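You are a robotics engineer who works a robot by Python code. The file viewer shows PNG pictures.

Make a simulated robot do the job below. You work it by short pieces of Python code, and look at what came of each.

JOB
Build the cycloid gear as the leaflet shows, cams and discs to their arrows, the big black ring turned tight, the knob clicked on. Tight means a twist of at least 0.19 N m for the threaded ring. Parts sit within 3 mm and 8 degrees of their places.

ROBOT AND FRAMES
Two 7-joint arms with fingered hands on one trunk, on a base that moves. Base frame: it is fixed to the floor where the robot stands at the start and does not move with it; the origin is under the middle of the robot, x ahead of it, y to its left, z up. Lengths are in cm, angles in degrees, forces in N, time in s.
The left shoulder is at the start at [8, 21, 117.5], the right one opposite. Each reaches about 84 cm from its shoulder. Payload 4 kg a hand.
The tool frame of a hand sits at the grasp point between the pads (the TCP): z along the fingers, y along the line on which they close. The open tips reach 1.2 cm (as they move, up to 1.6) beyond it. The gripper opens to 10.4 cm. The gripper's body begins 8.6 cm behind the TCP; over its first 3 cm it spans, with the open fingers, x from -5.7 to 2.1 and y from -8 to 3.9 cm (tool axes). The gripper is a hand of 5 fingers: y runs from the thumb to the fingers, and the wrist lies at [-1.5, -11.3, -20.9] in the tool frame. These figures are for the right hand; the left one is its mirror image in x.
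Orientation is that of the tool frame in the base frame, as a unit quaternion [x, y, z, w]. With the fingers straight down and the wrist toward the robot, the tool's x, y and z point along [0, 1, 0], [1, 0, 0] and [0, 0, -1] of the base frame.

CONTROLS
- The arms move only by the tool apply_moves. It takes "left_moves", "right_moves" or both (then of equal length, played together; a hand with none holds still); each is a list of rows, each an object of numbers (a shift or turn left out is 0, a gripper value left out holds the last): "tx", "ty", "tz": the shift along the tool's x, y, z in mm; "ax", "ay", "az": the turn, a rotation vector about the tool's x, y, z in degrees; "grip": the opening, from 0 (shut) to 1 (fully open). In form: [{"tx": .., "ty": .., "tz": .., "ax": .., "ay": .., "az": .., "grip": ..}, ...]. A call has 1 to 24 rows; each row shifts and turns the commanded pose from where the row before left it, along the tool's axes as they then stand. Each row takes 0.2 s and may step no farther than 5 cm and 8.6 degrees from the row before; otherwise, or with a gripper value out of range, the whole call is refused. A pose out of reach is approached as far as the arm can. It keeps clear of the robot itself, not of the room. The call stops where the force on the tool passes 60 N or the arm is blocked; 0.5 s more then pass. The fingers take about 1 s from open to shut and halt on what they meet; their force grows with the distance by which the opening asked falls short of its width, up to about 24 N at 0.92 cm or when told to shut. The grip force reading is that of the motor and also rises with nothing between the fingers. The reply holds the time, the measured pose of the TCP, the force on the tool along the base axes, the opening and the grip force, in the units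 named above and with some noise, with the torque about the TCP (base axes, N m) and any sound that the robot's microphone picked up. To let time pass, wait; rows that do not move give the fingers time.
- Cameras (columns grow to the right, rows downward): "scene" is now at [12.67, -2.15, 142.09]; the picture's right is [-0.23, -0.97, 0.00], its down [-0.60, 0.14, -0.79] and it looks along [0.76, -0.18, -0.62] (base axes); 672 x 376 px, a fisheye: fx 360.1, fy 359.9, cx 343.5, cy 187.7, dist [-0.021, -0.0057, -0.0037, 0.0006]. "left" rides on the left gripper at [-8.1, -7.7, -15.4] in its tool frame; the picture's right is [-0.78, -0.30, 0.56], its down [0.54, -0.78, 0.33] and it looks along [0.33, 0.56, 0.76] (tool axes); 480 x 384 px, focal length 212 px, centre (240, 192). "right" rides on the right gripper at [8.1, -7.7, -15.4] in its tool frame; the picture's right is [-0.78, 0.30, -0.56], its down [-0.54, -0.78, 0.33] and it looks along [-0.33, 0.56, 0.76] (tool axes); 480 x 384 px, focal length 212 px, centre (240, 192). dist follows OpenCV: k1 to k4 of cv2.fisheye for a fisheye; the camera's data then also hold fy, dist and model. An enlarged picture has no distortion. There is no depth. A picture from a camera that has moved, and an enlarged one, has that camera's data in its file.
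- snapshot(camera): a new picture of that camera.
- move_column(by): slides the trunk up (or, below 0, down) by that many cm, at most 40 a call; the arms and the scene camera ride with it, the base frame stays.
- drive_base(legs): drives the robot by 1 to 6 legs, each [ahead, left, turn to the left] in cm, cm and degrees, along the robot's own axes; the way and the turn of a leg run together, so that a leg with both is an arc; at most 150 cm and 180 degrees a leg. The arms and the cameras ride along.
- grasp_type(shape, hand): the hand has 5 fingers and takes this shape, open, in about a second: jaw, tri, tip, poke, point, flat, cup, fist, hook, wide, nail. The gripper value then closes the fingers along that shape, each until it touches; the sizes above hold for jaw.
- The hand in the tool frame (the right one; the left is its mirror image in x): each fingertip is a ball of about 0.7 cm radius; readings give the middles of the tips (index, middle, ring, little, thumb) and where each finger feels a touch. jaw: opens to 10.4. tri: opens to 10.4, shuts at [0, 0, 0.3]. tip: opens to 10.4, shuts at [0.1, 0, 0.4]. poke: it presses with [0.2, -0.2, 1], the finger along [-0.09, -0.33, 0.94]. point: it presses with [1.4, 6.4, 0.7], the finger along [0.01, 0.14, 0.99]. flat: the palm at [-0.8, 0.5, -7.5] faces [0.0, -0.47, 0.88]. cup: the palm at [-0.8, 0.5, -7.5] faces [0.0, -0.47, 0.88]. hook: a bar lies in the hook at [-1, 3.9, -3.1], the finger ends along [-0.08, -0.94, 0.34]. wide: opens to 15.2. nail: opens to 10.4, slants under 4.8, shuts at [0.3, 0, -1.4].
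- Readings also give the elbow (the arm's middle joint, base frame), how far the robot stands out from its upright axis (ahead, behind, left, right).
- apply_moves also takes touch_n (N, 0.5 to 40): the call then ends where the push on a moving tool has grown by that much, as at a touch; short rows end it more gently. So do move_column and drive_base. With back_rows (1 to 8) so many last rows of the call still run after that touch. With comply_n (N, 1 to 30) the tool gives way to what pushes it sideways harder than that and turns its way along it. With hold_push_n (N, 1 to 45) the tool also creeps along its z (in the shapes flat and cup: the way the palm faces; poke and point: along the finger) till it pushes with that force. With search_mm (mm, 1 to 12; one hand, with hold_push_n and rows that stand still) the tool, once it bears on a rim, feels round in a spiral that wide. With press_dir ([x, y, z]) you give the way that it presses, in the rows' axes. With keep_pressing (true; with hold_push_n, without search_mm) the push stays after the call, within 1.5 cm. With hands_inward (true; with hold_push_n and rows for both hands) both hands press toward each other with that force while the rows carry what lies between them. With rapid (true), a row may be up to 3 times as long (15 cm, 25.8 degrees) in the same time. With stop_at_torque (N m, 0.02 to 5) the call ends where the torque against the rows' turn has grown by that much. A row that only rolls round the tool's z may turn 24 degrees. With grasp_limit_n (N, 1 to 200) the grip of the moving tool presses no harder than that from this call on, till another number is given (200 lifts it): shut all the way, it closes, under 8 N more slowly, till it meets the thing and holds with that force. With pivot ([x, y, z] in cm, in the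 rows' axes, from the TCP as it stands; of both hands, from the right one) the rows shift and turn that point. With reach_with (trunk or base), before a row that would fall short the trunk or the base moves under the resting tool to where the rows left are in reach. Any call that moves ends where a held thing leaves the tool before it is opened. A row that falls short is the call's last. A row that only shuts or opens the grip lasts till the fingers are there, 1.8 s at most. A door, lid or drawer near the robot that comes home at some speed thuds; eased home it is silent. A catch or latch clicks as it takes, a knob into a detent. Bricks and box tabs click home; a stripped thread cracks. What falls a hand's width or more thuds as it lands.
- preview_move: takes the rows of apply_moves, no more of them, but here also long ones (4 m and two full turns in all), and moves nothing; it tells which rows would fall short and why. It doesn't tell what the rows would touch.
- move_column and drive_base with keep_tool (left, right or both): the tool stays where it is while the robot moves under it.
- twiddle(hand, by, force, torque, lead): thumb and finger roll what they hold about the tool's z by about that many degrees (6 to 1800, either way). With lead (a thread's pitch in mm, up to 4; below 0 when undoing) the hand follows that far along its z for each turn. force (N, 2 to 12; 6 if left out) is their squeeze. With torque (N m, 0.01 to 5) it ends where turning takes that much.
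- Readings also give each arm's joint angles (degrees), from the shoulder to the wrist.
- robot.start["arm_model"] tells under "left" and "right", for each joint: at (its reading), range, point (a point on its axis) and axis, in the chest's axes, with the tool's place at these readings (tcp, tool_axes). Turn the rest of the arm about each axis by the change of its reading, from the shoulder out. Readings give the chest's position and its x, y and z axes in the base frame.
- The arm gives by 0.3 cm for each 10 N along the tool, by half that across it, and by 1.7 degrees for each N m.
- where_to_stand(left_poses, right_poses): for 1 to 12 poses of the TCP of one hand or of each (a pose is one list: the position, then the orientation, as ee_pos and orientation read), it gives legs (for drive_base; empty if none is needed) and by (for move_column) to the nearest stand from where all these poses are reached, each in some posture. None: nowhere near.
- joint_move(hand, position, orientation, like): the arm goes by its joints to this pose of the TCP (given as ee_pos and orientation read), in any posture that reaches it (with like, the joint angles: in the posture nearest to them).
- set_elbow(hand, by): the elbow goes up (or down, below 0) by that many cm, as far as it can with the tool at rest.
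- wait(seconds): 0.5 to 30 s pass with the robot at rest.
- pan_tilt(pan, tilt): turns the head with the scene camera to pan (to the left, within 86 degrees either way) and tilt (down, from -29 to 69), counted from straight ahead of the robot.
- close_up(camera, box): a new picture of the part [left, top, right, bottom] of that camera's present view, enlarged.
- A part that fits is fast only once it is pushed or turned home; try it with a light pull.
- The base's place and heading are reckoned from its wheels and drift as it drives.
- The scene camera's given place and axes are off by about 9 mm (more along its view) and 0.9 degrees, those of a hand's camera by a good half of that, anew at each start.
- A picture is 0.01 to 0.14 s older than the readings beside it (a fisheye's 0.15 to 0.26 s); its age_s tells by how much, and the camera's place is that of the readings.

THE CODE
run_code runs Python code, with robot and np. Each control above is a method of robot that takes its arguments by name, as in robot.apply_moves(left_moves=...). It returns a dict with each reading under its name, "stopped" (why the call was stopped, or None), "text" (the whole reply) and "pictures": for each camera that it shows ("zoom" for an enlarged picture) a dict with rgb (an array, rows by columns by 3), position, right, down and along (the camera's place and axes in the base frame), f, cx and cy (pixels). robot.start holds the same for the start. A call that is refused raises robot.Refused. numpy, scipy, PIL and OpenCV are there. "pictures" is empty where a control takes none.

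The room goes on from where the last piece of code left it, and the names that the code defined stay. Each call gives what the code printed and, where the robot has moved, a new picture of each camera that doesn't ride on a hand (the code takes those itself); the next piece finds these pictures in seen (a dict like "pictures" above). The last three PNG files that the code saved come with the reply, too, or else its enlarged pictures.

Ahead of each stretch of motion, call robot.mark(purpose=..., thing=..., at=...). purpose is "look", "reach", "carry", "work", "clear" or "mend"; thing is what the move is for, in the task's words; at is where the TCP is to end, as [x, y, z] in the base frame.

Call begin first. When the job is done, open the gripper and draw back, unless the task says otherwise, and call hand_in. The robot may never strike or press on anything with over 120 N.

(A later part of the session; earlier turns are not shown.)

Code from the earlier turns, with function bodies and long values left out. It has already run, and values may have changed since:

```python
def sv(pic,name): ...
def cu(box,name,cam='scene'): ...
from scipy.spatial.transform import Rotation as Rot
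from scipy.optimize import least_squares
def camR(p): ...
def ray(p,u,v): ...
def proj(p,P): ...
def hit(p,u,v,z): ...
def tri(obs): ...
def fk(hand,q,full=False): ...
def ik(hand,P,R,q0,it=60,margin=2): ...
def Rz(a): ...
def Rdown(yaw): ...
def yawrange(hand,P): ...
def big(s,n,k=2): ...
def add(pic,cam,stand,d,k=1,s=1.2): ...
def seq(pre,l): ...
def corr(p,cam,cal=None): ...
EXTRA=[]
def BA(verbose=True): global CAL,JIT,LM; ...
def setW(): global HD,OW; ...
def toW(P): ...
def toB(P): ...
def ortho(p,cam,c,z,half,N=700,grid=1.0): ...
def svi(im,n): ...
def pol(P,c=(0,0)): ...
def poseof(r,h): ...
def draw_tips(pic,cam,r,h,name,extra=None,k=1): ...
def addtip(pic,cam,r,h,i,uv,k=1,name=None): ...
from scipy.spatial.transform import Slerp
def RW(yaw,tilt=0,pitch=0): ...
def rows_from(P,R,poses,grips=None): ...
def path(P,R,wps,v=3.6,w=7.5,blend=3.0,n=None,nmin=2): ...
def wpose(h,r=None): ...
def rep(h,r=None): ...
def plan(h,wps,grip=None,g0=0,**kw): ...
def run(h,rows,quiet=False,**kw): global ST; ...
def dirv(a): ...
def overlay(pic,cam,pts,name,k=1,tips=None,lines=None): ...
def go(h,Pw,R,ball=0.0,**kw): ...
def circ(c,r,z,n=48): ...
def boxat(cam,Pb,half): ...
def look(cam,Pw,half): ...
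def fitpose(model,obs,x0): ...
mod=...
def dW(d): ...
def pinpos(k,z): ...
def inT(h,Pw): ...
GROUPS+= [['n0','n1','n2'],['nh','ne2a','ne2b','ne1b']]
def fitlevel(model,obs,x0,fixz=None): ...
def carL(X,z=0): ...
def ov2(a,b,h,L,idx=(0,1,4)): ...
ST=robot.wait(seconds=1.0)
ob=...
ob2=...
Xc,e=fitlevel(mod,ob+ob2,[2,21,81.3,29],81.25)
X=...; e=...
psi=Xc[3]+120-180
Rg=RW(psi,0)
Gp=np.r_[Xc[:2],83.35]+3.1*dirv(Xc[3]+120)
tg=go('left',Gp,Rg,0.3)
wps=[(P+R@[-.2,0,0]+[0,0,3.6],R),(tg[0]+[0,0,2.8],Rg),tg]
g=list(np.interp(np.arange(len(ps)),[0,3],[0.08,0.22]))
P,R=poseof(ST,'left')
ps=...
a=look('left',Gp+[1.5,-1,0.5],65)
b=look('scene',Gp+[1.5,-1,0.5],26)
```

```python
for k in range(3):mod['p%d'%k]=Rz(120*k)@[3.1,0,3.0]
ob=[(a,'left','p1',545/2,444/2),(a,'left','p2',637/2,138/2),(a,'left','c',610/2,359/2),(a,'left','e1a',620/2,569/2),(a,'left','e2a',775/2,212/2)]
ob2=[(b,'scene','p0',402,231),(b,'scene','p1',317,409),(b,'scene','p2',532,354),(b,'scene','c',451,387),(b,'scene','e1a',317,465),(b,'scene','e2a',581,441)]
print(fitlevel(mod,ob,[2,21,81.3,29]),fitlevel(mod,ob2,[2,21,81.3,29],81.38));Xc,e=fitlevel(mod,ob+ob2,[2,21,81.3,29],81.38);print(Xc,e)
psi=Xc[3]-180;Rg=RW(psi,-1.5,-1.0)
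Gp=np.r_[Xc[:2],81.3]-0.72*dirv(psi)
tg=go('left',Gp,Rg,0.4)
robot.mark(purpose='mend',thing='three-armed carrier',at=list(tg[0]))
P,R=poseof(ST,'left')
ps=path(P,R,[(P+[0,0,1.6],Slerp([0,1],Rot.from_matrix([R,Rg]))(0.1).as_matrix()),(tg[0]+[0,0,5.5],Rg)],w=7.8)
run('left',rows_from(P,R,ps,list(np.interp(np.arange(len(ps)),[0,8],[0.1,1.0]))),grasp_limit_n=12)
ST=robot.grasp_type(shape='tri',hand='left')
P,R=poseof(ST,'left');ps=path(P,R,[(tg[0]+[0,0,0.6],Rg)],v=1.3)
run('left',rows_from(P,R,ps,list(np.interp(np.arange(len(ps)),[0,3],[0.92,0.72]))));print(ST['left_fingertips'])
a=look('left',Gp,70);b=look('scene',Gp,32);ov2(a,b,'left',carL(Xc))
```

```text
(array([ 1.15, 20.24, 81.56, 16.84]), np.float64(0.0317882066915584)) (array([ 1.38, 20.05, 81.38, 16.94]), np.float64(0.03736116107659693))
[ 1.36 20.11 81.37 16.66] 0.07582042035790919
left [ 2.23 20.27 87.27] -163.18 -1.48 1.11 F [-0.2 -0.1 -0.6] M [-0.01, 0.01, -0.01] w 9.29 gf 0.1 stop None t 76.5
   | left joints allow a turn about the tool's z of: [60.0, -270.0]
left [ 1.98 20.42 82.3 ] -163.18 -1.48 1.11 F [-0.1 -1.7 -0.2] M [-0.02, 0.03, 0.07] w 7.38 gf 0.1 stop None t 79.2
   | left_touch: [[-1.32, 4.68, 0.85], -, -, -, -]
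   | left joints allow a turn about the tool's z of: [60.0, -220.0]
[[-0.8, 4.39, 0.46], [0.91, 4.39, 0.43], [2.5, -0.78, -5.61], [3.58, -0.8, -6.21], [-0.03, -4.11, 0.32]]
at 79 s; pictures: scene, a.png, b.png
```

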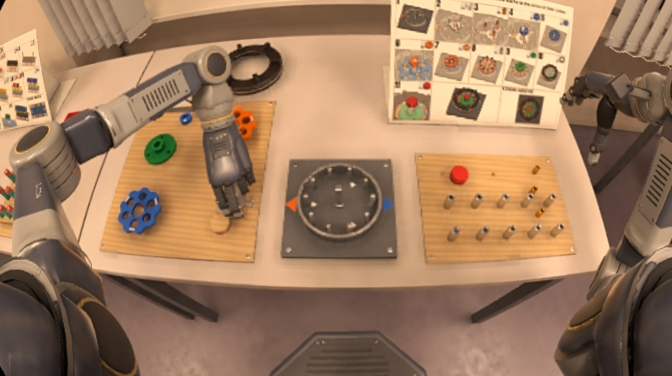

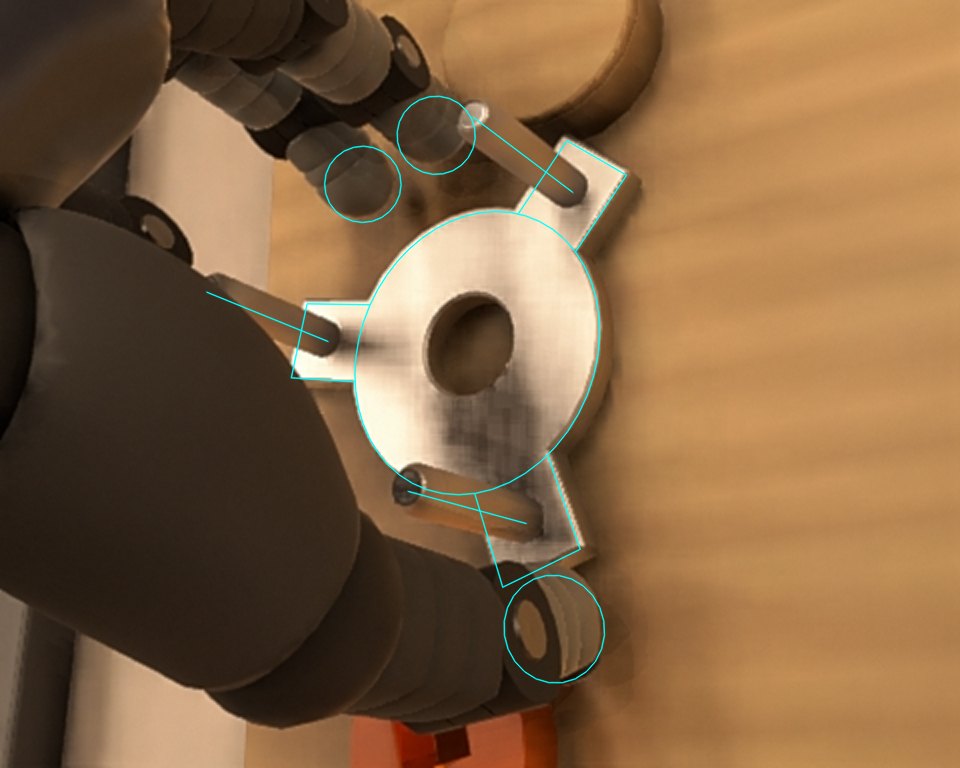

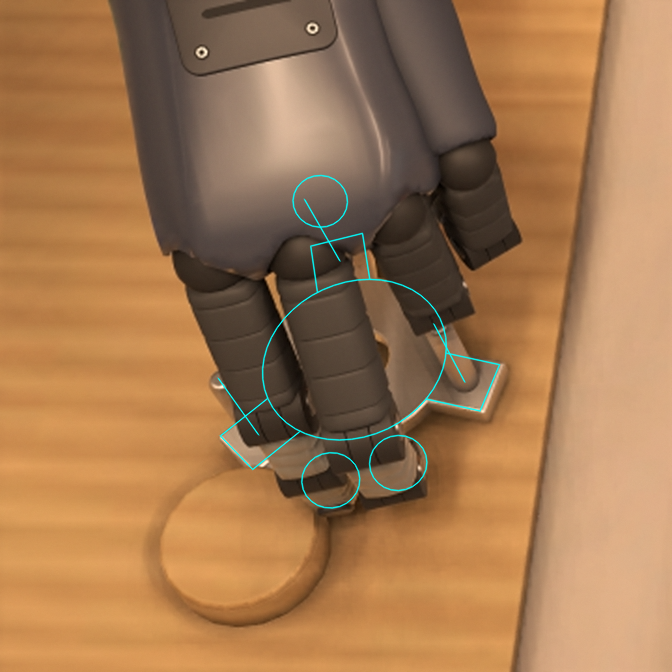

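```python
run('left',[dict(tx=1.3,ty=-2.0,grip=0.68),dict(tz=2.5),dict(tz=2)],quiet=True)
run('left',[dict(),dict(),dict()],hold_push_n=5);print(ST['left_fingertips'])
run('left',[dict(grip=0.45)],hold_push_n=6,grasp_limit_n=7.9);print(ST['left_fingertips'])
a=look('left',Gp,70);b=look('scene',Gp,32);ov2(a,b,'left',carL(Xc))
```

```text
left [ 2.27 20.31 81.71] -163.18 -1.55 0.71 F [0.1 1.4 7.5] M [0.09, -0.33, 0.01] w 7.4 gf 0.0 stop None t 81.1
   | left_mean force: [0.12, 0.5, 3.82]
   | left_touch: [-, -, -, -, [-0.31, -4.94, 1.12]]
   | right_mean force: [0.19, -0.23, -0.06]
   | left joints allow a turn about the tool's z of: [50.0, -220.0]
[[-0.87, 4.22, 0.42], [0.91, 4.39, 0.43], [2.5, -0.78, -5.61], [3.58, -0.8, -6.21], [0.0, -4.47, 0.3]]
left [ 2.29 20.27 81.73] -163.18 -1.47 0.63 F [ 1.  -0.1  4.6] M [-0.03, -0.03, 0.02] w 5.85 gf 5.2 stop None t 81.8
   | left_touch: [[-0.69, 2.99, 0.77], [1.12, 3.18, 0.96], -, -, [-0.2, -3.79, 0.92]]
   | left joints allow a turn about the tool's z of: [50.0, -220.0]
[[-0.89, 3.4, 0.45], [0.91, 3.42, 0.4], [2.5, -0.78, -5.61], [3.58, -0.8, -6.21], [0.0, -3.9, 0.32]]
at 82 s; pictures: scene, a.png, b.png
```

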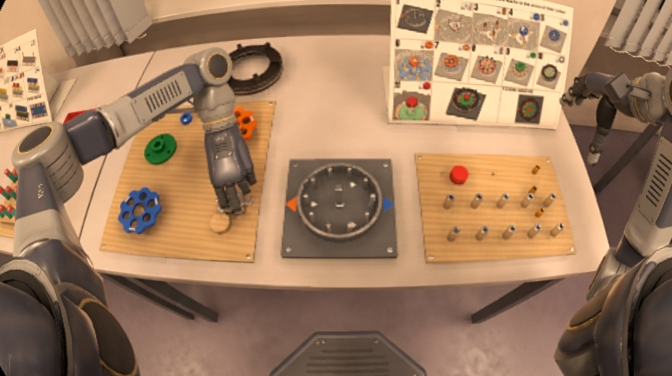

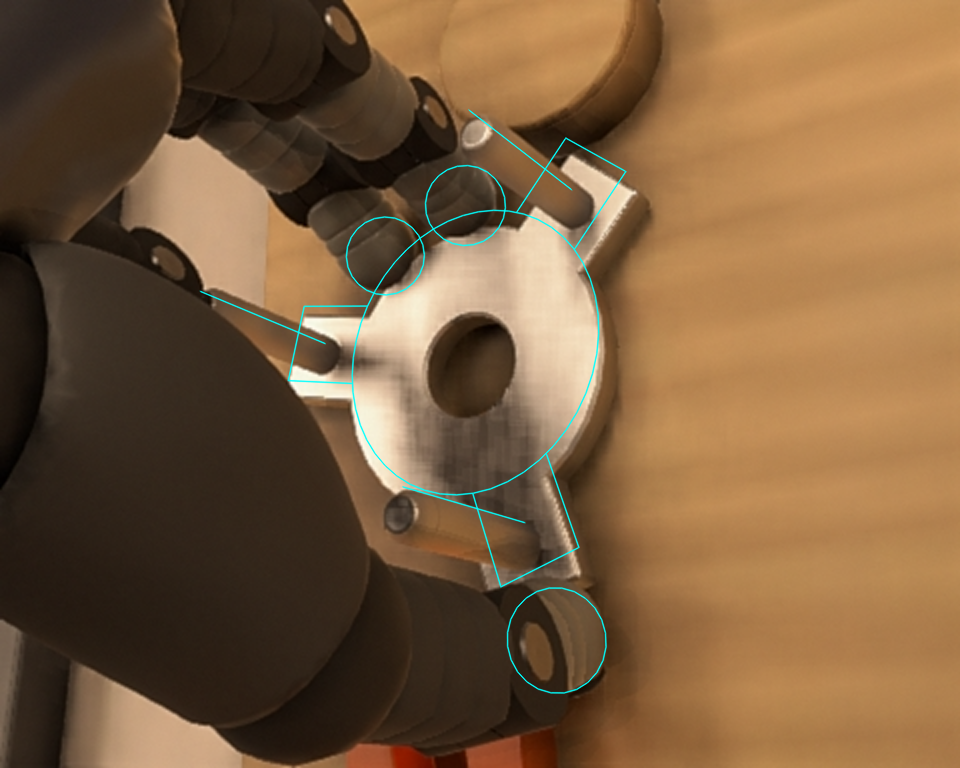

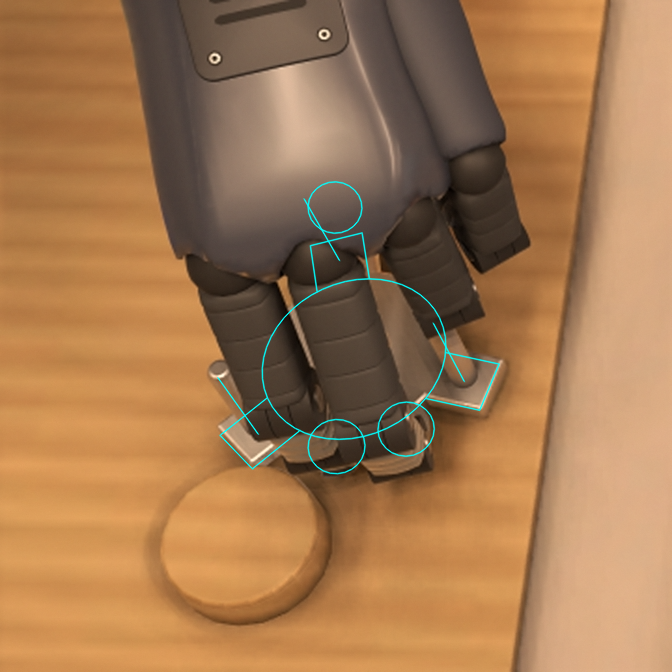

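```python
run('left',[dict(),dict(),dict()],hold_push_n=6,grasp_limit_n=10);print(ST['left_fingertips'])
robot.mark(purpose='carry',thing='three-armed carrier',at=list(toB([0.6,-0.4,82.6])))
P,R=poseof(ST,'left')
run('left',rows_from(P,R,[(P+[0,0,z],R) for z in(.2,.5,.9,1.3,1.3,1.3,1.3)]));print(ST['left_fingertips'])
a=look('left',Gp+[0,0,1],70);b=look('scene',Gp+[0,0,1],32);ov2(a,b,'left',carL(Xc,1.1))
```

```text
left [ 2.27 20.28 81.73] -163.18 -1.47 0.63 F [ 0.1 -0.6  5.3] M [0.03, -0.16, -0.07] w 5.7 gf 4.9 stop None t 82.6
   | left_mean force: [0.62, -0.69, 5.85]
   | left_touch: [[-0.78, 2.89, 0.73], [0.83, 2.88, 0.71], -, -, [-0.25, -3.77, 0.84]]
   | right_mean force: [0.53, -0.2, 0.22]
   | left joints allow a turn about the tool's z of: [50.0, -220.0]
[[-0.86, 3.37, 0.49], [0.87, 3.21, 0.39], [2.48, -0.61, -6.01], [3.67, -0.64, -6.61], [0.0, -3.9, 0.32]]
left [ 2.17 20.4  82.89] -163.18 -1.47 0.79 F [-0.2 -1.2  0.4] M [0.02, 0.02, -0.01] w 4.51 gf 0.2 stop stopped in row 6 (left hand): the held thing left the tool; the commanded pose is now the measured one t 84.1
   | left_mean force: [0.73, 0.09, 0.71]
   | right_mean force: [-0.9, -0.64, -0.1]
   | left joints allow a turn about the tool's z of: [60.0, -220.0]
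   | stopped in row 6 (left hand): the held thing left the tool; the commanded pose is now the measured one
[[-0.83, 2.98, 0.34], [0.81, 3.03, 0.35], [2.53, -0.63, -5.66], [3.77, -0.69, -6.32], [0.04, -3.09, 0.33]]
at 84 s; pictures: scene, a.png, b.png
```

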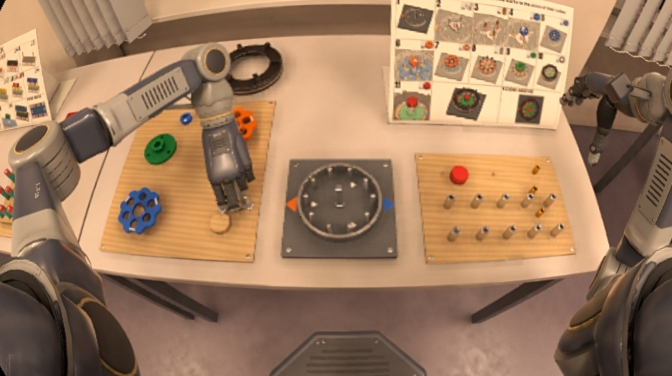

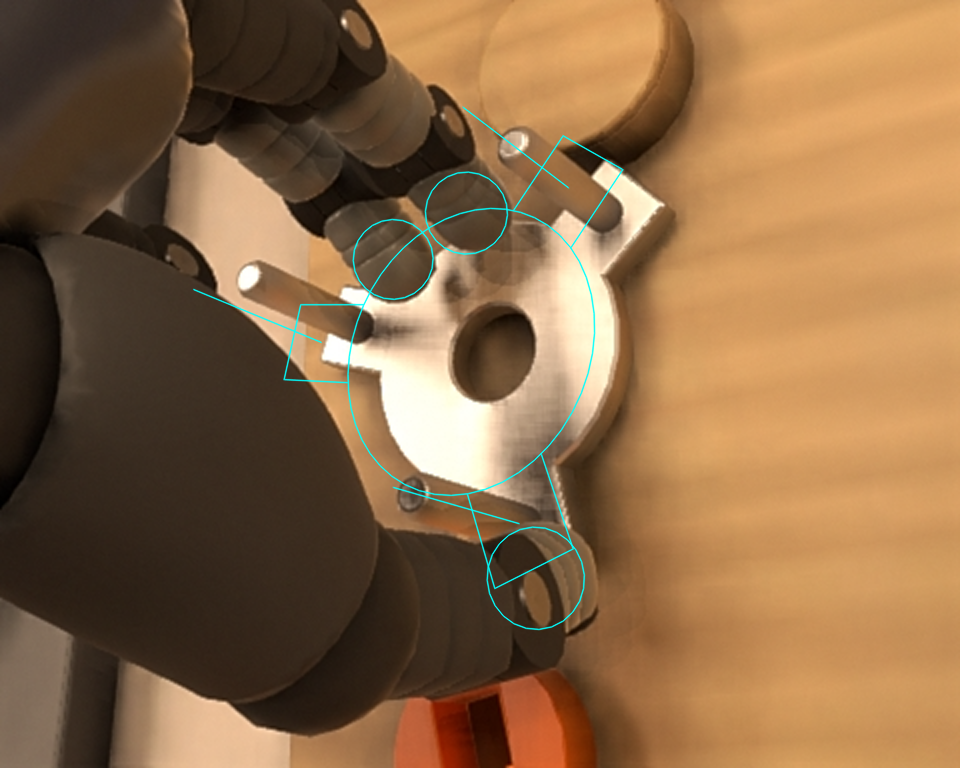

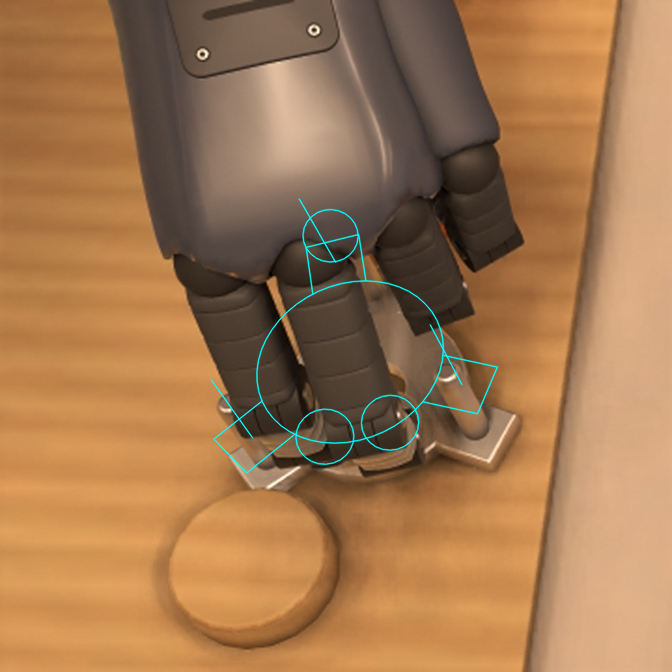

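```python
EXTRA.append(lambda g:(g('Lnr')[2]-80.68)/0.04)
GROUPS[:]=[g for g in GROUPS]
sd=BA();setW();print(OW,HD,LM['Lnr'],LM['Pnl'],LM['pin0'],LM['shaft'],LM['odot'],LM['bm0'],LM['cp0'],LM['n0'])
ZB=80.62
ob=[(a,'left','p1',514/2,144/2),(a,'left','p2',248/2,277/2),(a,'left','p0',412/2,494/2),(a,'left','c',493/2,352/2),(a,'left','e1a',662/2,204/2),(a,'left','e1b',607/2,160/2)]
print(fitlevel(mod,ob,[2,21,81.3,17]));Xc,e=fitlevel(mod,ob,[2,21,81.3,17],ZB+.63);print(Xc,e)
def fitcirc(pic,cam,uvs,z,r=None):
    q=corr(pic,cam);p=np.array([toW(hit(q,u,v,z))[:2] for u,v in uvs])
    f=(lambda x:np.linalg.norm(p-x[:2],axis=1)-x[2]) if r is None else (lambda x:np.r_[np.linalg.norm(p-x[:2],axis=1)-r,x[2]-r])
    s=least_squares(f,np.r_[p.mean(0),2]);return s.x,np.abs(s.fun).max()
for z in(81.7,81.85):
    print(z,fitcirc(b,'scene',[(170,558),(255,489),(331,548),(245,624),(195,510),(310,510)],z),fitcirc(a,'left',np.array([(482,75),(545,142),(620,118),(660,40),(500,20)])/2,z))
```

```text
rms 0.3906050159960082 drift [ 0.03 -0.06  0.1 ]
scene [ 0.09 -0.04 -0.71  0.12 -0.25  1.13] [0.13 0.12 0.09 0.1  0.1  0.08]
left [ 0.12  0.45  0.48 -0.02 -0.15 -0.81] [0.06 0.07 0.06 0.11 0.1  0.1 ]
right [ 0.01  0.16  0.3  -0.59  0.07  0.2 ] [0.15 0.15 0.12 0.17 0.19 0.15]
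[82.68 -4.61  0.  ] -14.998421766035452 [77.24 13.49 80.7 ] [76.55  6.07 81.49] [88.45 -4.31 84.79] [82.65 -4.6  87.64] [95.78 12.31 81.69] [94.16 37.86 82.79] [89.02 16.34 85.54] [94.1  15.42 84.22]
(array([ 1.08, 19.94, 81.27,  8.79]), np.float64(0.028111451196683058))
[ 1.07 19.93 81.25  8.78] 0.027105872923952216
81.7 (array([-3.87, 22.07,  1.94]), np.float64(0.14249907597452283)) (array([-4.04, 22.11,  1.86]), np.float64(0.07068285521535245))
81.85 (array([-3.93, 22.  ,  1.94]), np.float64(0.14212742226195996)) (array([-3.93, 22.18,  1.84]), np.float64(0.07001739766672088))
at 84 s; pictures: none, as the robot has not moved
```

```python
def glide(h,wps,g0=None,g1=None,gn=None,quiet=False,pk={},**kw):
    """path with the opening ramped from g0 to g1 over rows gn=(first,last)"""
    P,R=poseof(ST,h);ps=path(P,R,wps,**pk);n=len(ps);g=None
    if g1 is not None:
        i0,i1=gn if gn else (0,n-1)
        if i0<0:i0+=n
        if i1<0:i1+=n
        g=[None if i<i0 else float(np.interp(i,[i0-1,max(i1,i0)],[g0,g1])) for i in range(n)]
    return run(h,rows_from(P,R,ps,g),quiet=quiet,**kw)
psi=Xc[3]+120+90-360;Rg=RW(psi,0)
Gp=np.r_[Xc[:2],82.95]+3.1*dirv(Xc[3]+120);print(Gp,psi)
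tg=go('left',Gp,Rg,0.3)
robot.mark(purpose='mend',thing='three-armed carrier',at=list(tg[0]))
P,R=poseof(ST,'left')
glide('left',[(P+[0,0,3.2],R),(tg[0]+[0,0,3.8],Rg)],0.45,1.0,(1,-1),quiet=True,pk=dict(v=1.8,blend=1))
ST=robot.grasp_type(shape='tip',hand='left')
P,R=poseof(ST,'left')
run('left',rows_from(P,R,[(tg[0]+[0,0,z],Rg) for z in(3.7,3.5,3.2,2.8,2.1,1.3,.6,.15,0)],[.85,.65,.48,.35,.27,.22,.2,.2,.2]));print(ST['left_fingertips'])
a=look('left',Gp,55);b=look('scene',Gp,26)
ov2(a,b,'left',carL(Xc),idx=(0,4));print(inT('left',Gp))
```

```text
[-0.87 22.35 82.95] -141.2155895815349
left [-0.81 22.5  83.19] -140.92 -0.03 -0.25 F [0.6 0.1 0.1] M [0.0, 0.02, 0.02] w 2.04 gf 0.1 stop None t 89.1
   | left joints allow a turn about the tool's z of: [80.0, -200.0]
[[-0.12, 1.26, 0.3], [0.94, -0.38, -4.76], [2.45, -0.78, -5.69], [3.68, -0.87, -6.26], [-0.16, -1.59, 0.27]]
[0.08 0.15 0.24]
at 89 s; pictures: scene, a.png, b.png
```

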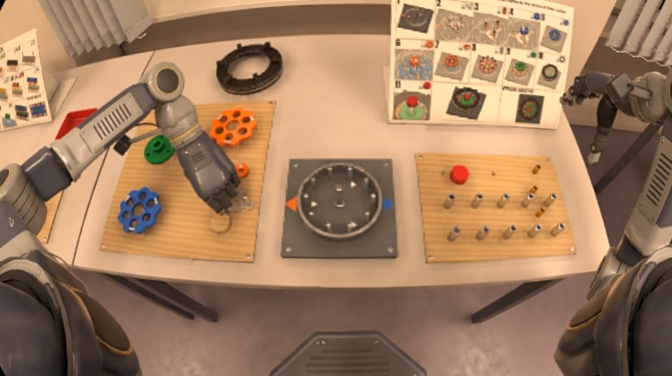

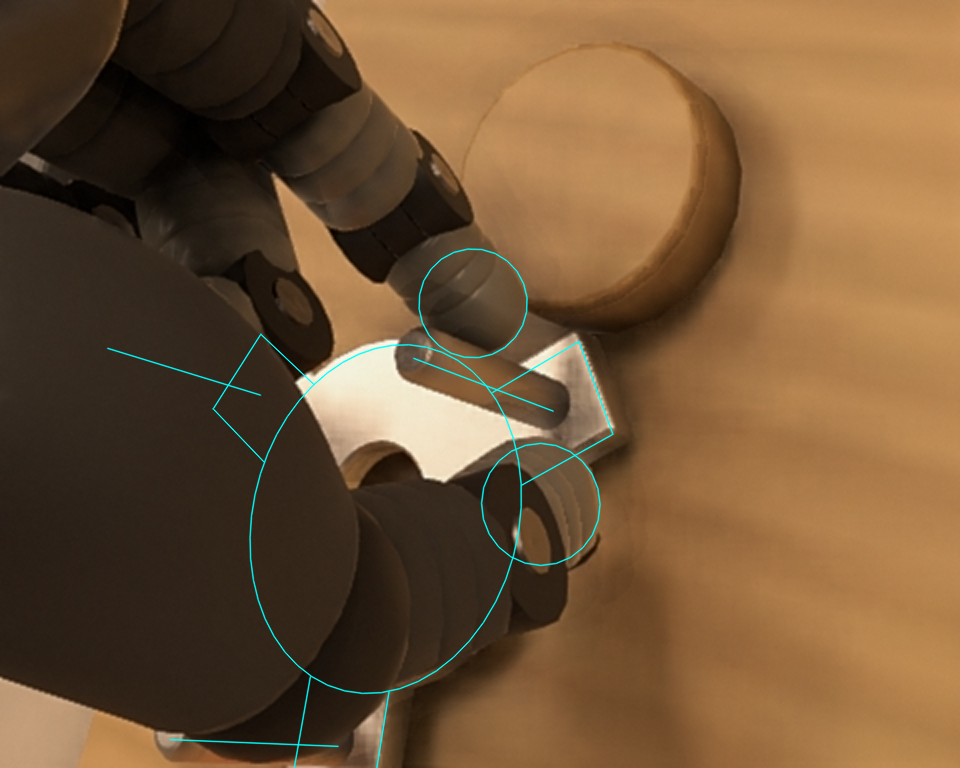

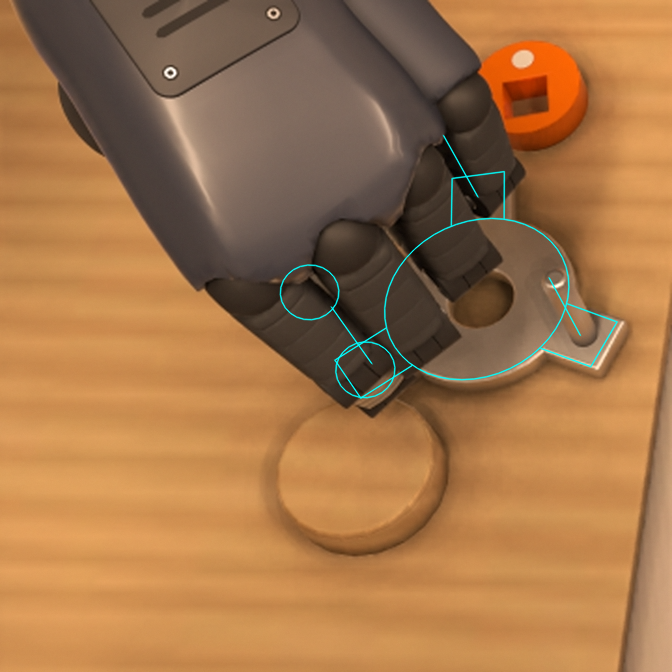

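```python
run('left',[dict(tx=0.8,grip=0.0)],grasp_limit_n=7.5);print(ST['left_fingertips'])
a=look('left',Gp,55);b=look('scene',Gp,26)
ov2(a,b,'left',carL(Xc),idx=(0,4));print(inT('left',Gp))
```

```text
left [-0.79 22.38 83.25] -140.92 -0.03 -0.25 F [ 0.  -0.7 -0.3] M [-0.01, -0.01, 0.01] w 0.33 gf 7.9 stop None t 90.6
   | left_touch: [[0.06, 0.32, 0.51], -, -, -, [0.1, -0.35, 0.37]]
   | left joints allow a turn about the tool's z of: [80.0, -200.0]
[[-0.07, 0.72, 0.34], [0.78, -0.34, -5.38], [2.53, -0.68, -5.99], [3.6, -0.74, -6.59], [0.0, -0.95, 0.26]]
[-0.02  0.08  0.3 ]
at 91 s; pictures: scene, a.png, b.png
```

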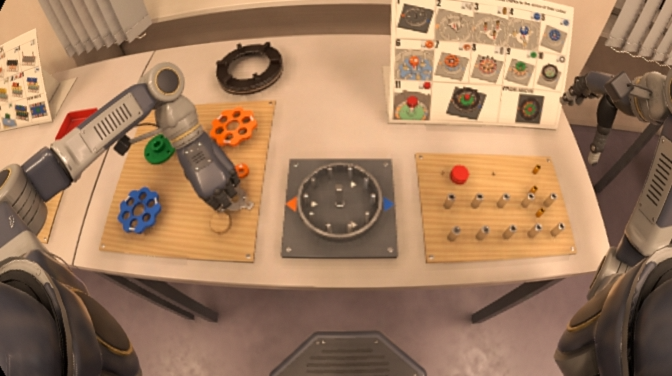

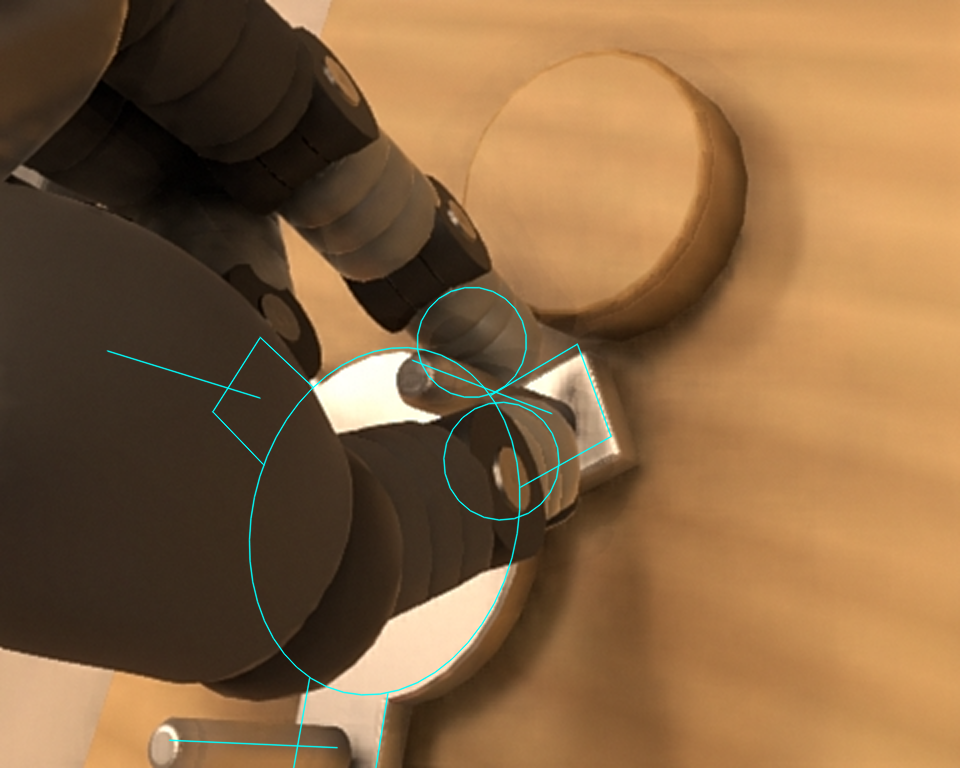

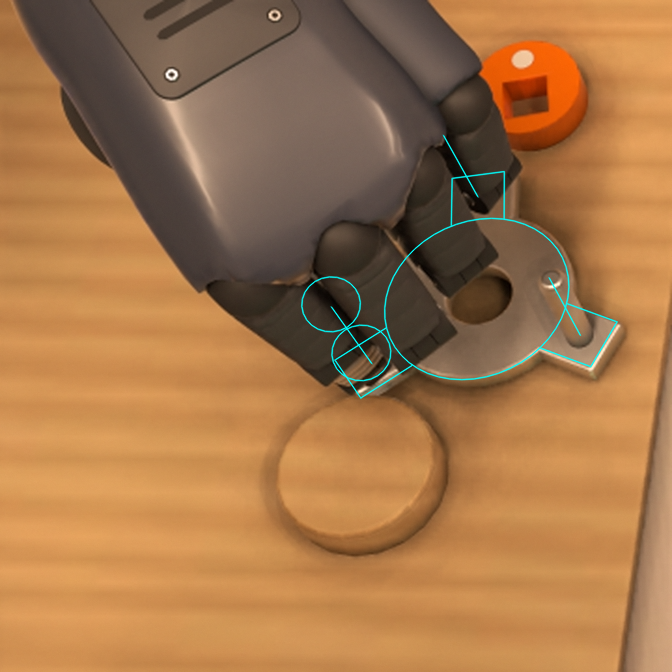

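```python
Pc=np.array([-3.93,22.1,0]);C0=np.r_[Xc[:2],0]
P,R=poseof(ST,'left');z0=P[2]
def pw(xy,z): return toB(np.r_[xy[:2],z])
Pw0=toW(P)
wps=[(pw(Pw0-0.5*dirv(129),z0+1.8),RW(-138)),(pw(C0+2.7*dirv(156.5),z0+2.0),RW(-116)),(pw(Pc+0.6*dirv(156.5),z0+2.0),RW(-113.5)),(pw(Pc+2.9*dirv(156.5),z0+1.45),RW(-113.5))]
robot.mark(purpose='mend',thing='three-armed carrier',at=list(wps[-1][0]))
glide('left',wps,pk=dict(v=0.85,w=6,blend=0.7));print(ST['left_fingertips'])
Gq=Pc+[0,0,83]
a=look('left',Gq,70);b=look('scene',Gq,30)
ov2(a,b,'left',carL(np.array([Pc[0],Pc[1],82.45,36.5])),idx=(0,4))
```

```text
left [-3.33 21.85 85.18] -114.77 0.22 0.28 F [ 0.5 -0.1  0.4] M [0.02, 0.02, 0.0] w 0.0 gf 5.9 stop stopped in row 11 (left hand): the held thing left the tool; the commanded pose is now the measured one t 93.2
   | left joints allow a turn about the tool's z of: [120.0, -160.0]
   | stopped in row 11 (left hand): the held thing left the tool; the commanded pose is now the measured one
[[-0.2, 0.5, 0.46], [0.95, -0.37, -4.66], [2.51, -0.71, -5.58], [3.62, -0.82, -6.18], [0.06, -0.62, 0.25]]
at 93 s; pictures: scene, a.png, b.png
```

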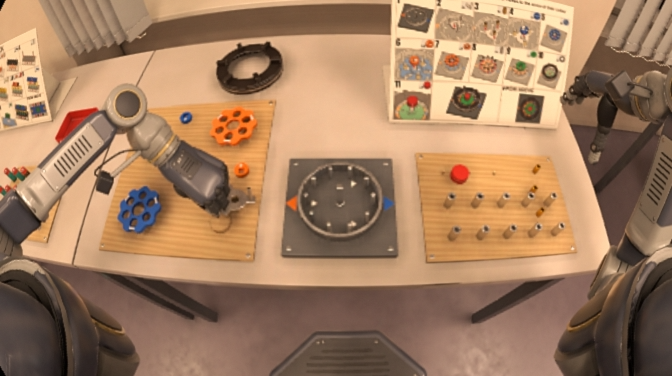

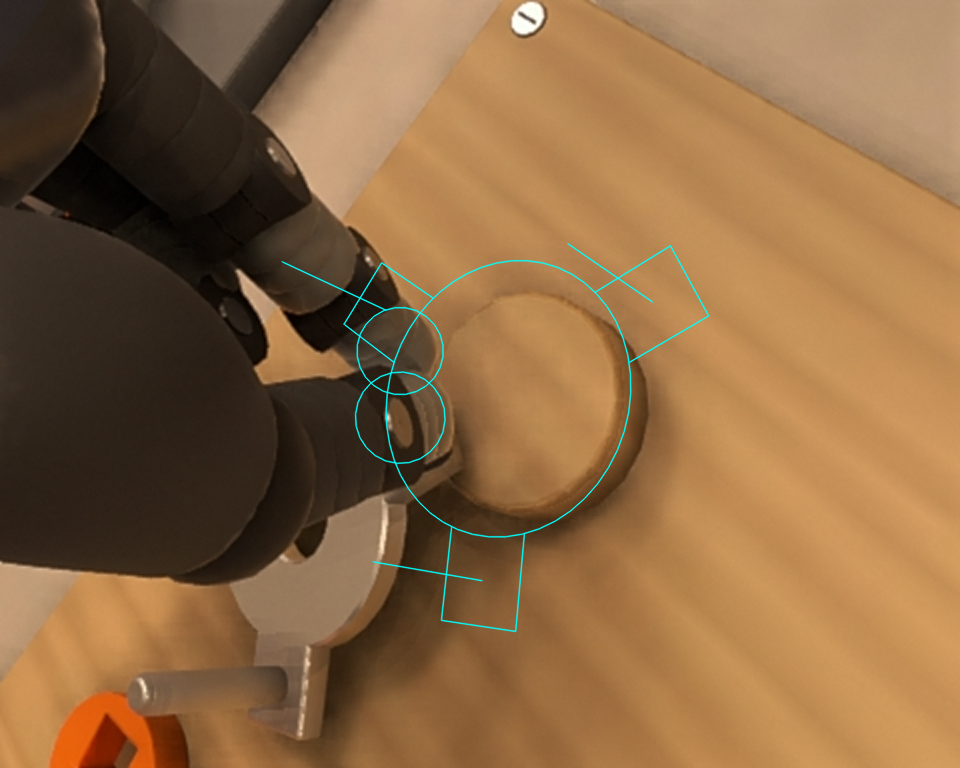

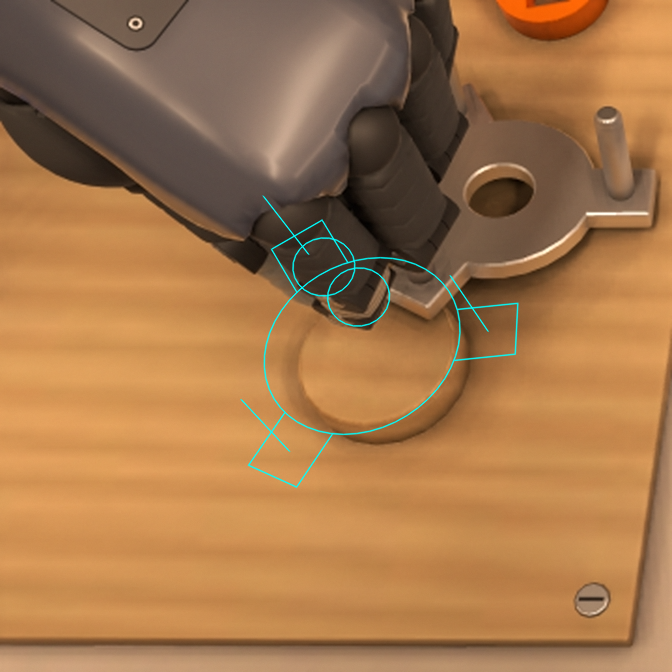

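```python
x,e,T=fitpose(mod,[(a,'left','p0',140/2,694/2),(b,'scene','p2',608,115),(b,'scene','c',499,190),(b,'scene','e2a',650,212),(b,'scene','e2b',655,171),(b,'scene','e1b',428,306),(b,'scene','e1a',392,288),(a,'left','e0b',301,737/2*2) if False else (a,'left','e0b',300/2,738/2)],[1,20,81.8,10,0,25]);print(x,e)
for k in range(3): print(k,T(Rz(120*k)@[3.8,.7,0]),T(Rz(120*k)@[3.8,-.7,0]),'pin top',T(Rz(120*k)@[3.1,0,3]))
Xt=x;Tc=T
def carT(T): return [toB([T(np.r_[2.4*dirv(t)[:2],0]) for t in np.arange(0,361,10)])]+[toB([T(Rz(120*k)@p) for p in([2.3,-.7,0],[3.8,-.7,0],[3.8,.7,0],[2.3,.7,0])]) for k in range(3)]+[toB([T(Rz(120*k)@p) for p in([3.1,0,0],[3.1,0,3])]) for k in range(3)]
ov2(a,b,'left',carT(T),idx=())
```

```text
[ 0.8  19.64 81.6  10.37  5.32 35.42] 0.06889959089813025
0 [ 3.49 22.4  81.37] [ 4.27 21.26 81.12] pin top [ 3.85 21.14 84.25]
1 [-2.87 20.58 82.36] [-2.28 21.84 82.37] pin top [-1.42 20.64 85.16]
2 [ 1.78 15.94 81.07] [ 0.4  15.8  81.31] pin top [ 1.57 16.28 84.2 ]
at 93 s; pictures: a.png, b.png
```

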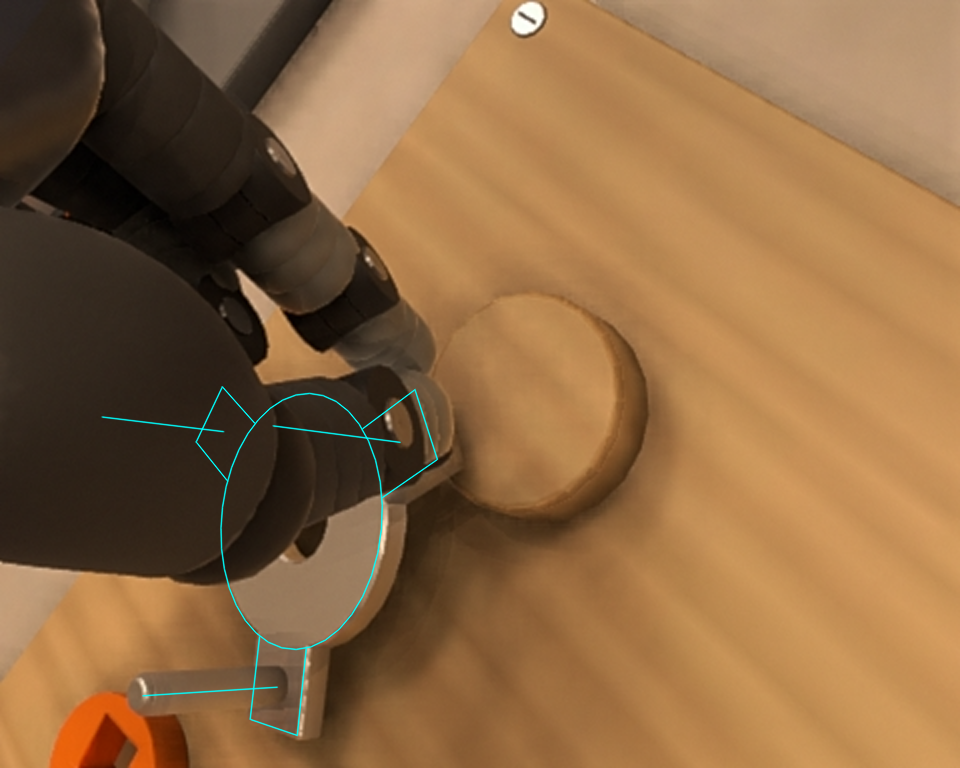

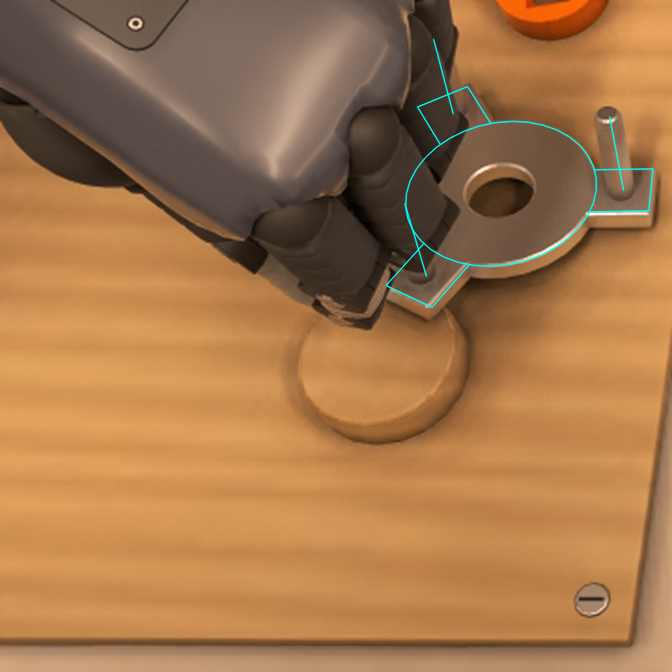

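```python
pin=Tc(Rz(120)@[3.1,0,2.3]);pull=np.degrees(np.arctan2(Pc[1]-Xt[1],Pc[0]-Xt[0]));print(pin,pull)
psi=pull-180;Rg=RW(psi,0)
Gp=np.r_[pin[:2],84.4]+(1.25-2.2)*dirv(psi)
tg=go('left',Gp,Rg,0.35)
robot.mark(purpose='mend',thing='three-armed carrier',at=list(tg[0]))
P,R=poseof(ST,'left')
glide('left',[(P+[0,0,1.8],Slerp([0,1],Rot.from_matrix([R,Rg]))(0.15).as_matrix()),(tg[0]+[0,0,3.2],Rg)],0.0,1.0,(1,-1),quiet=True)
ST=robot.grasp_type(shape='tri',hand='left')
P,R=poseof(ST,'left')
run('left',rows_from(P,R,[(tg[0]+[0,0,z],Rg) for z in(3.1,3.0,2.8,2.5,2.1,1.4,.7,.2,0)],[.85,.68,.53,.42,.35,.31,.3,.3,.3]));print(ST['left_fingertips'])
a=look('left',Gp,65);b=look('scene',Gp,30)
ov2(a,b,'left',carT(Tc));print(inT('left',pin))
```

```text
[-1.54 20.7  84.48] 152.4877146064575
left [-2.4  21.21 84.79] -27.72 0.3 -0.12 F [-0.2 -0.2 -0.1] M [0.0, 0.0, 0.04] w 2.86 gf 0.1 stop None t 99.6
   | left joints allow a turn about the tool's z of: [200.0, -70.0]
[[-0.8, 2.24, 0.38], [0.93, 2.31, 0.45], [2.51, -0.71, -5.58], [3.62, -0.82, -6.18], [0.06, -2.14, 0.28]]
[-0.05  0.99  0.31]
at 100 s; pictures: scene, a.png, b.png
```

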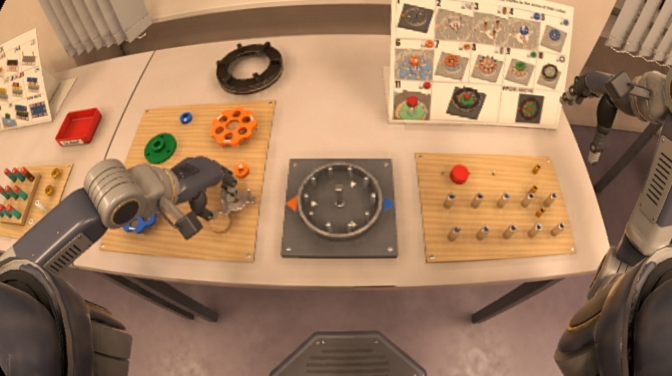

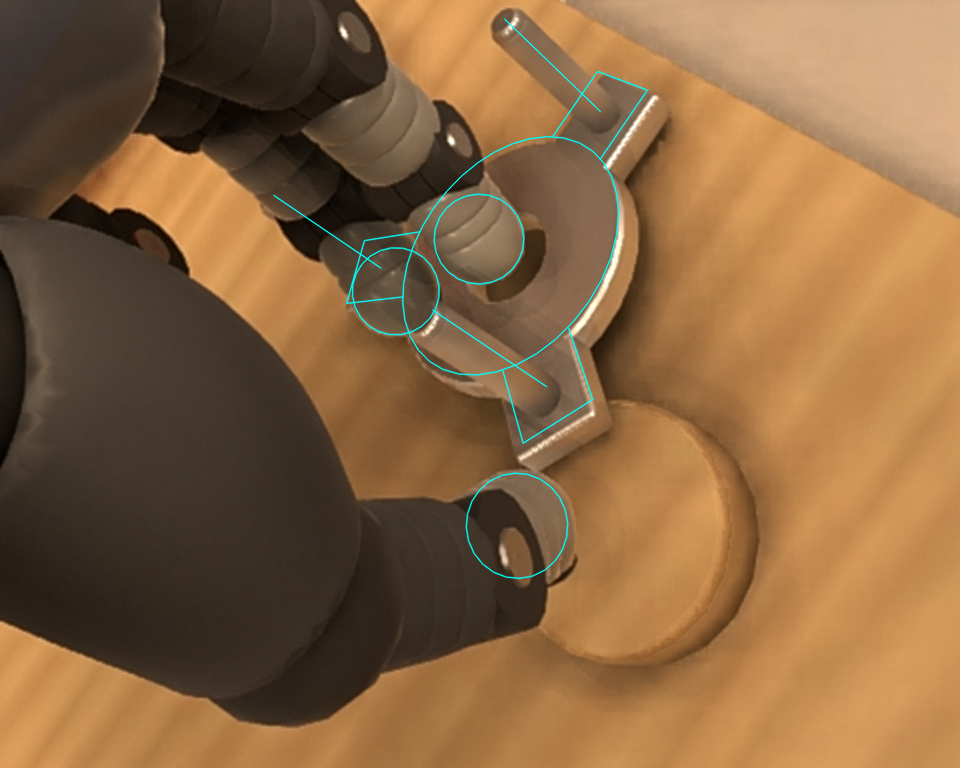

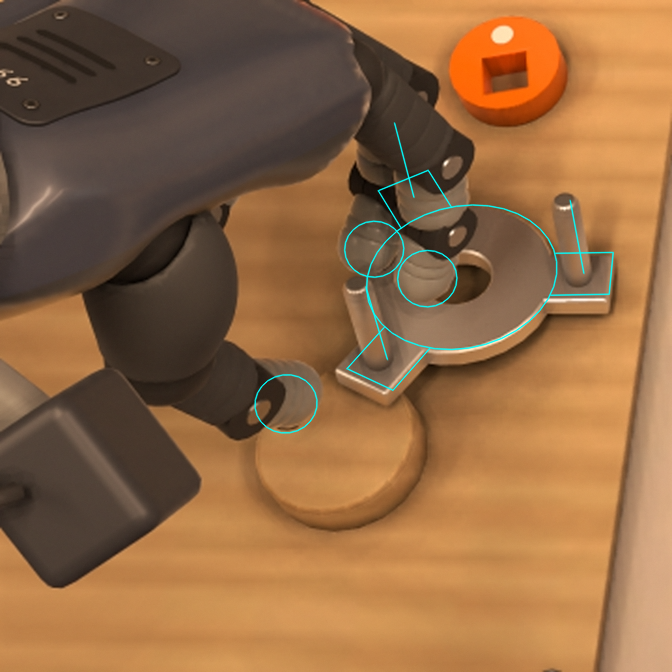

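```python
P,R=poseof(ST,'left')
robot.mark(purpose='mend',thing='three-armed carrier',at=list(P-R[:,1]*6.6))
run('left',[dict(ty=-5.0)]*11,touch_n=4)
Gq=Pc+[0,0,83]
a=look('left',Gq,70);b=look('scene',Gq,30)
ov2(a,b,'left',carL(np.array([Pc[0],Pc[1],82.45,32.5])))
```

```text
left [-7.11 23.64 84.81] -27.72 0.36 0.03 F [ 0.1  0.8 -0.4] M [0.0, 0.03, 0.02] w 3.14 gf 0.0 stop None t 102.2
   | left joints allow a turn about the tool's z of: [10.0, -90.0]
at 102 s; pictures: scene, a.png, b.png
```

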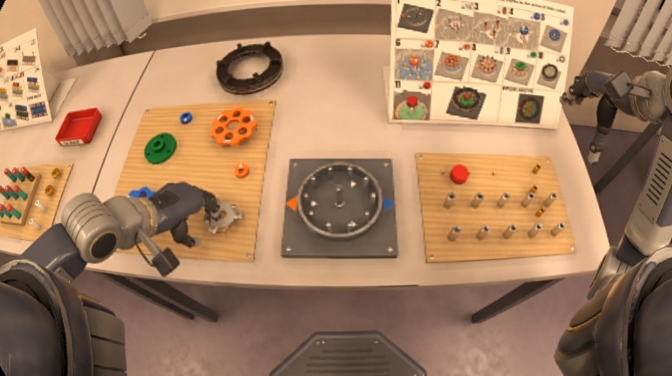

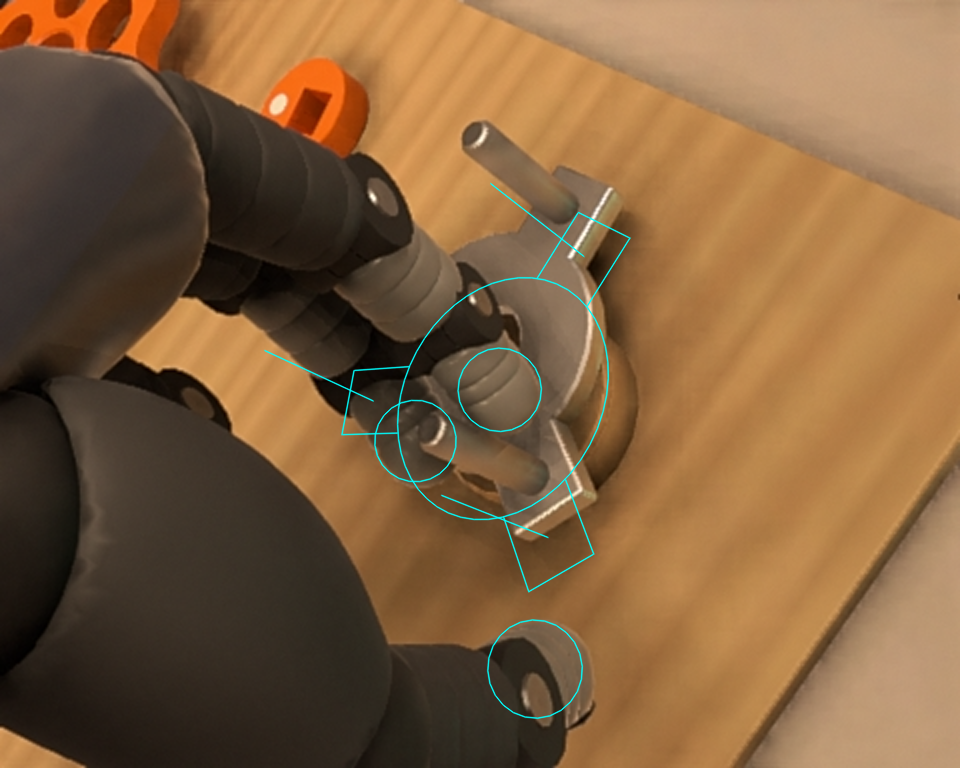

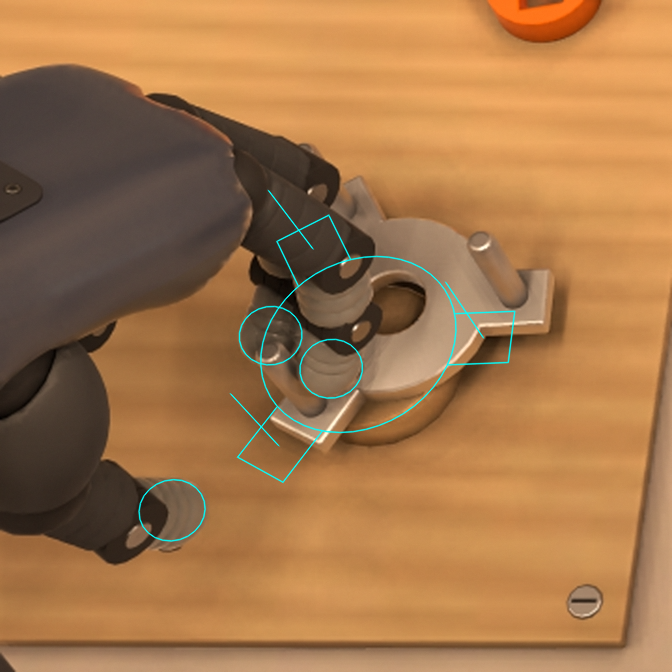

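```python
P,R=poseof(ST,'left')
run('left',[dict(ty=-3.0),dict(ty=-5.0),dict(ty=-3.5),dict(ty=-1.0)],quiet=True)
Gp=np.r_[Pc[:2],82.1]-0.72*dirv(psi)
tg=go('left',Gp,Rg,0.4)
robot.mark(purpose='reach',thing='three-armed carrier',at=list(tg[0]))
P,R=poseof(ST,'left')
glide('left',[(P+R[:,1]*0.8+[0,0,1.0],R),(tg[0]+[0,0,4.4]-R[:,1]*1.5,Rg),(tg[0]+[0,0,3.0],Rg)],0.3,0.76,(1,-1),pk=dict(v=1.3,blend=.7));print(ST['left_fingertips'])
a=look('left',Gq,70);b=look('scene',Gq,30)
ov2(a,b,'left',carL(np.array([Pc[0],Pc[1],82.45,32.5])))
```

```text
left [-4.43 22.58 85.5 ] -27.82 -0.15 0.06 F [0.3 0.6 0.2] M [0.0, 0.0, 0.01] w 8.12 gf 0.1 stop None t 105.2
   | left joints allow a turn about the tool's z of: [10.0, -70.0]
[[-0.87, 4.65, 0.39], [0.9, 4.72, 0.47], [2.51, -0.71, -5.58], [3.62, -0.82, -6.18], [0.02, -4.7, 0.3]]
at 105 s; pictures: scene, a.png, b.png
```

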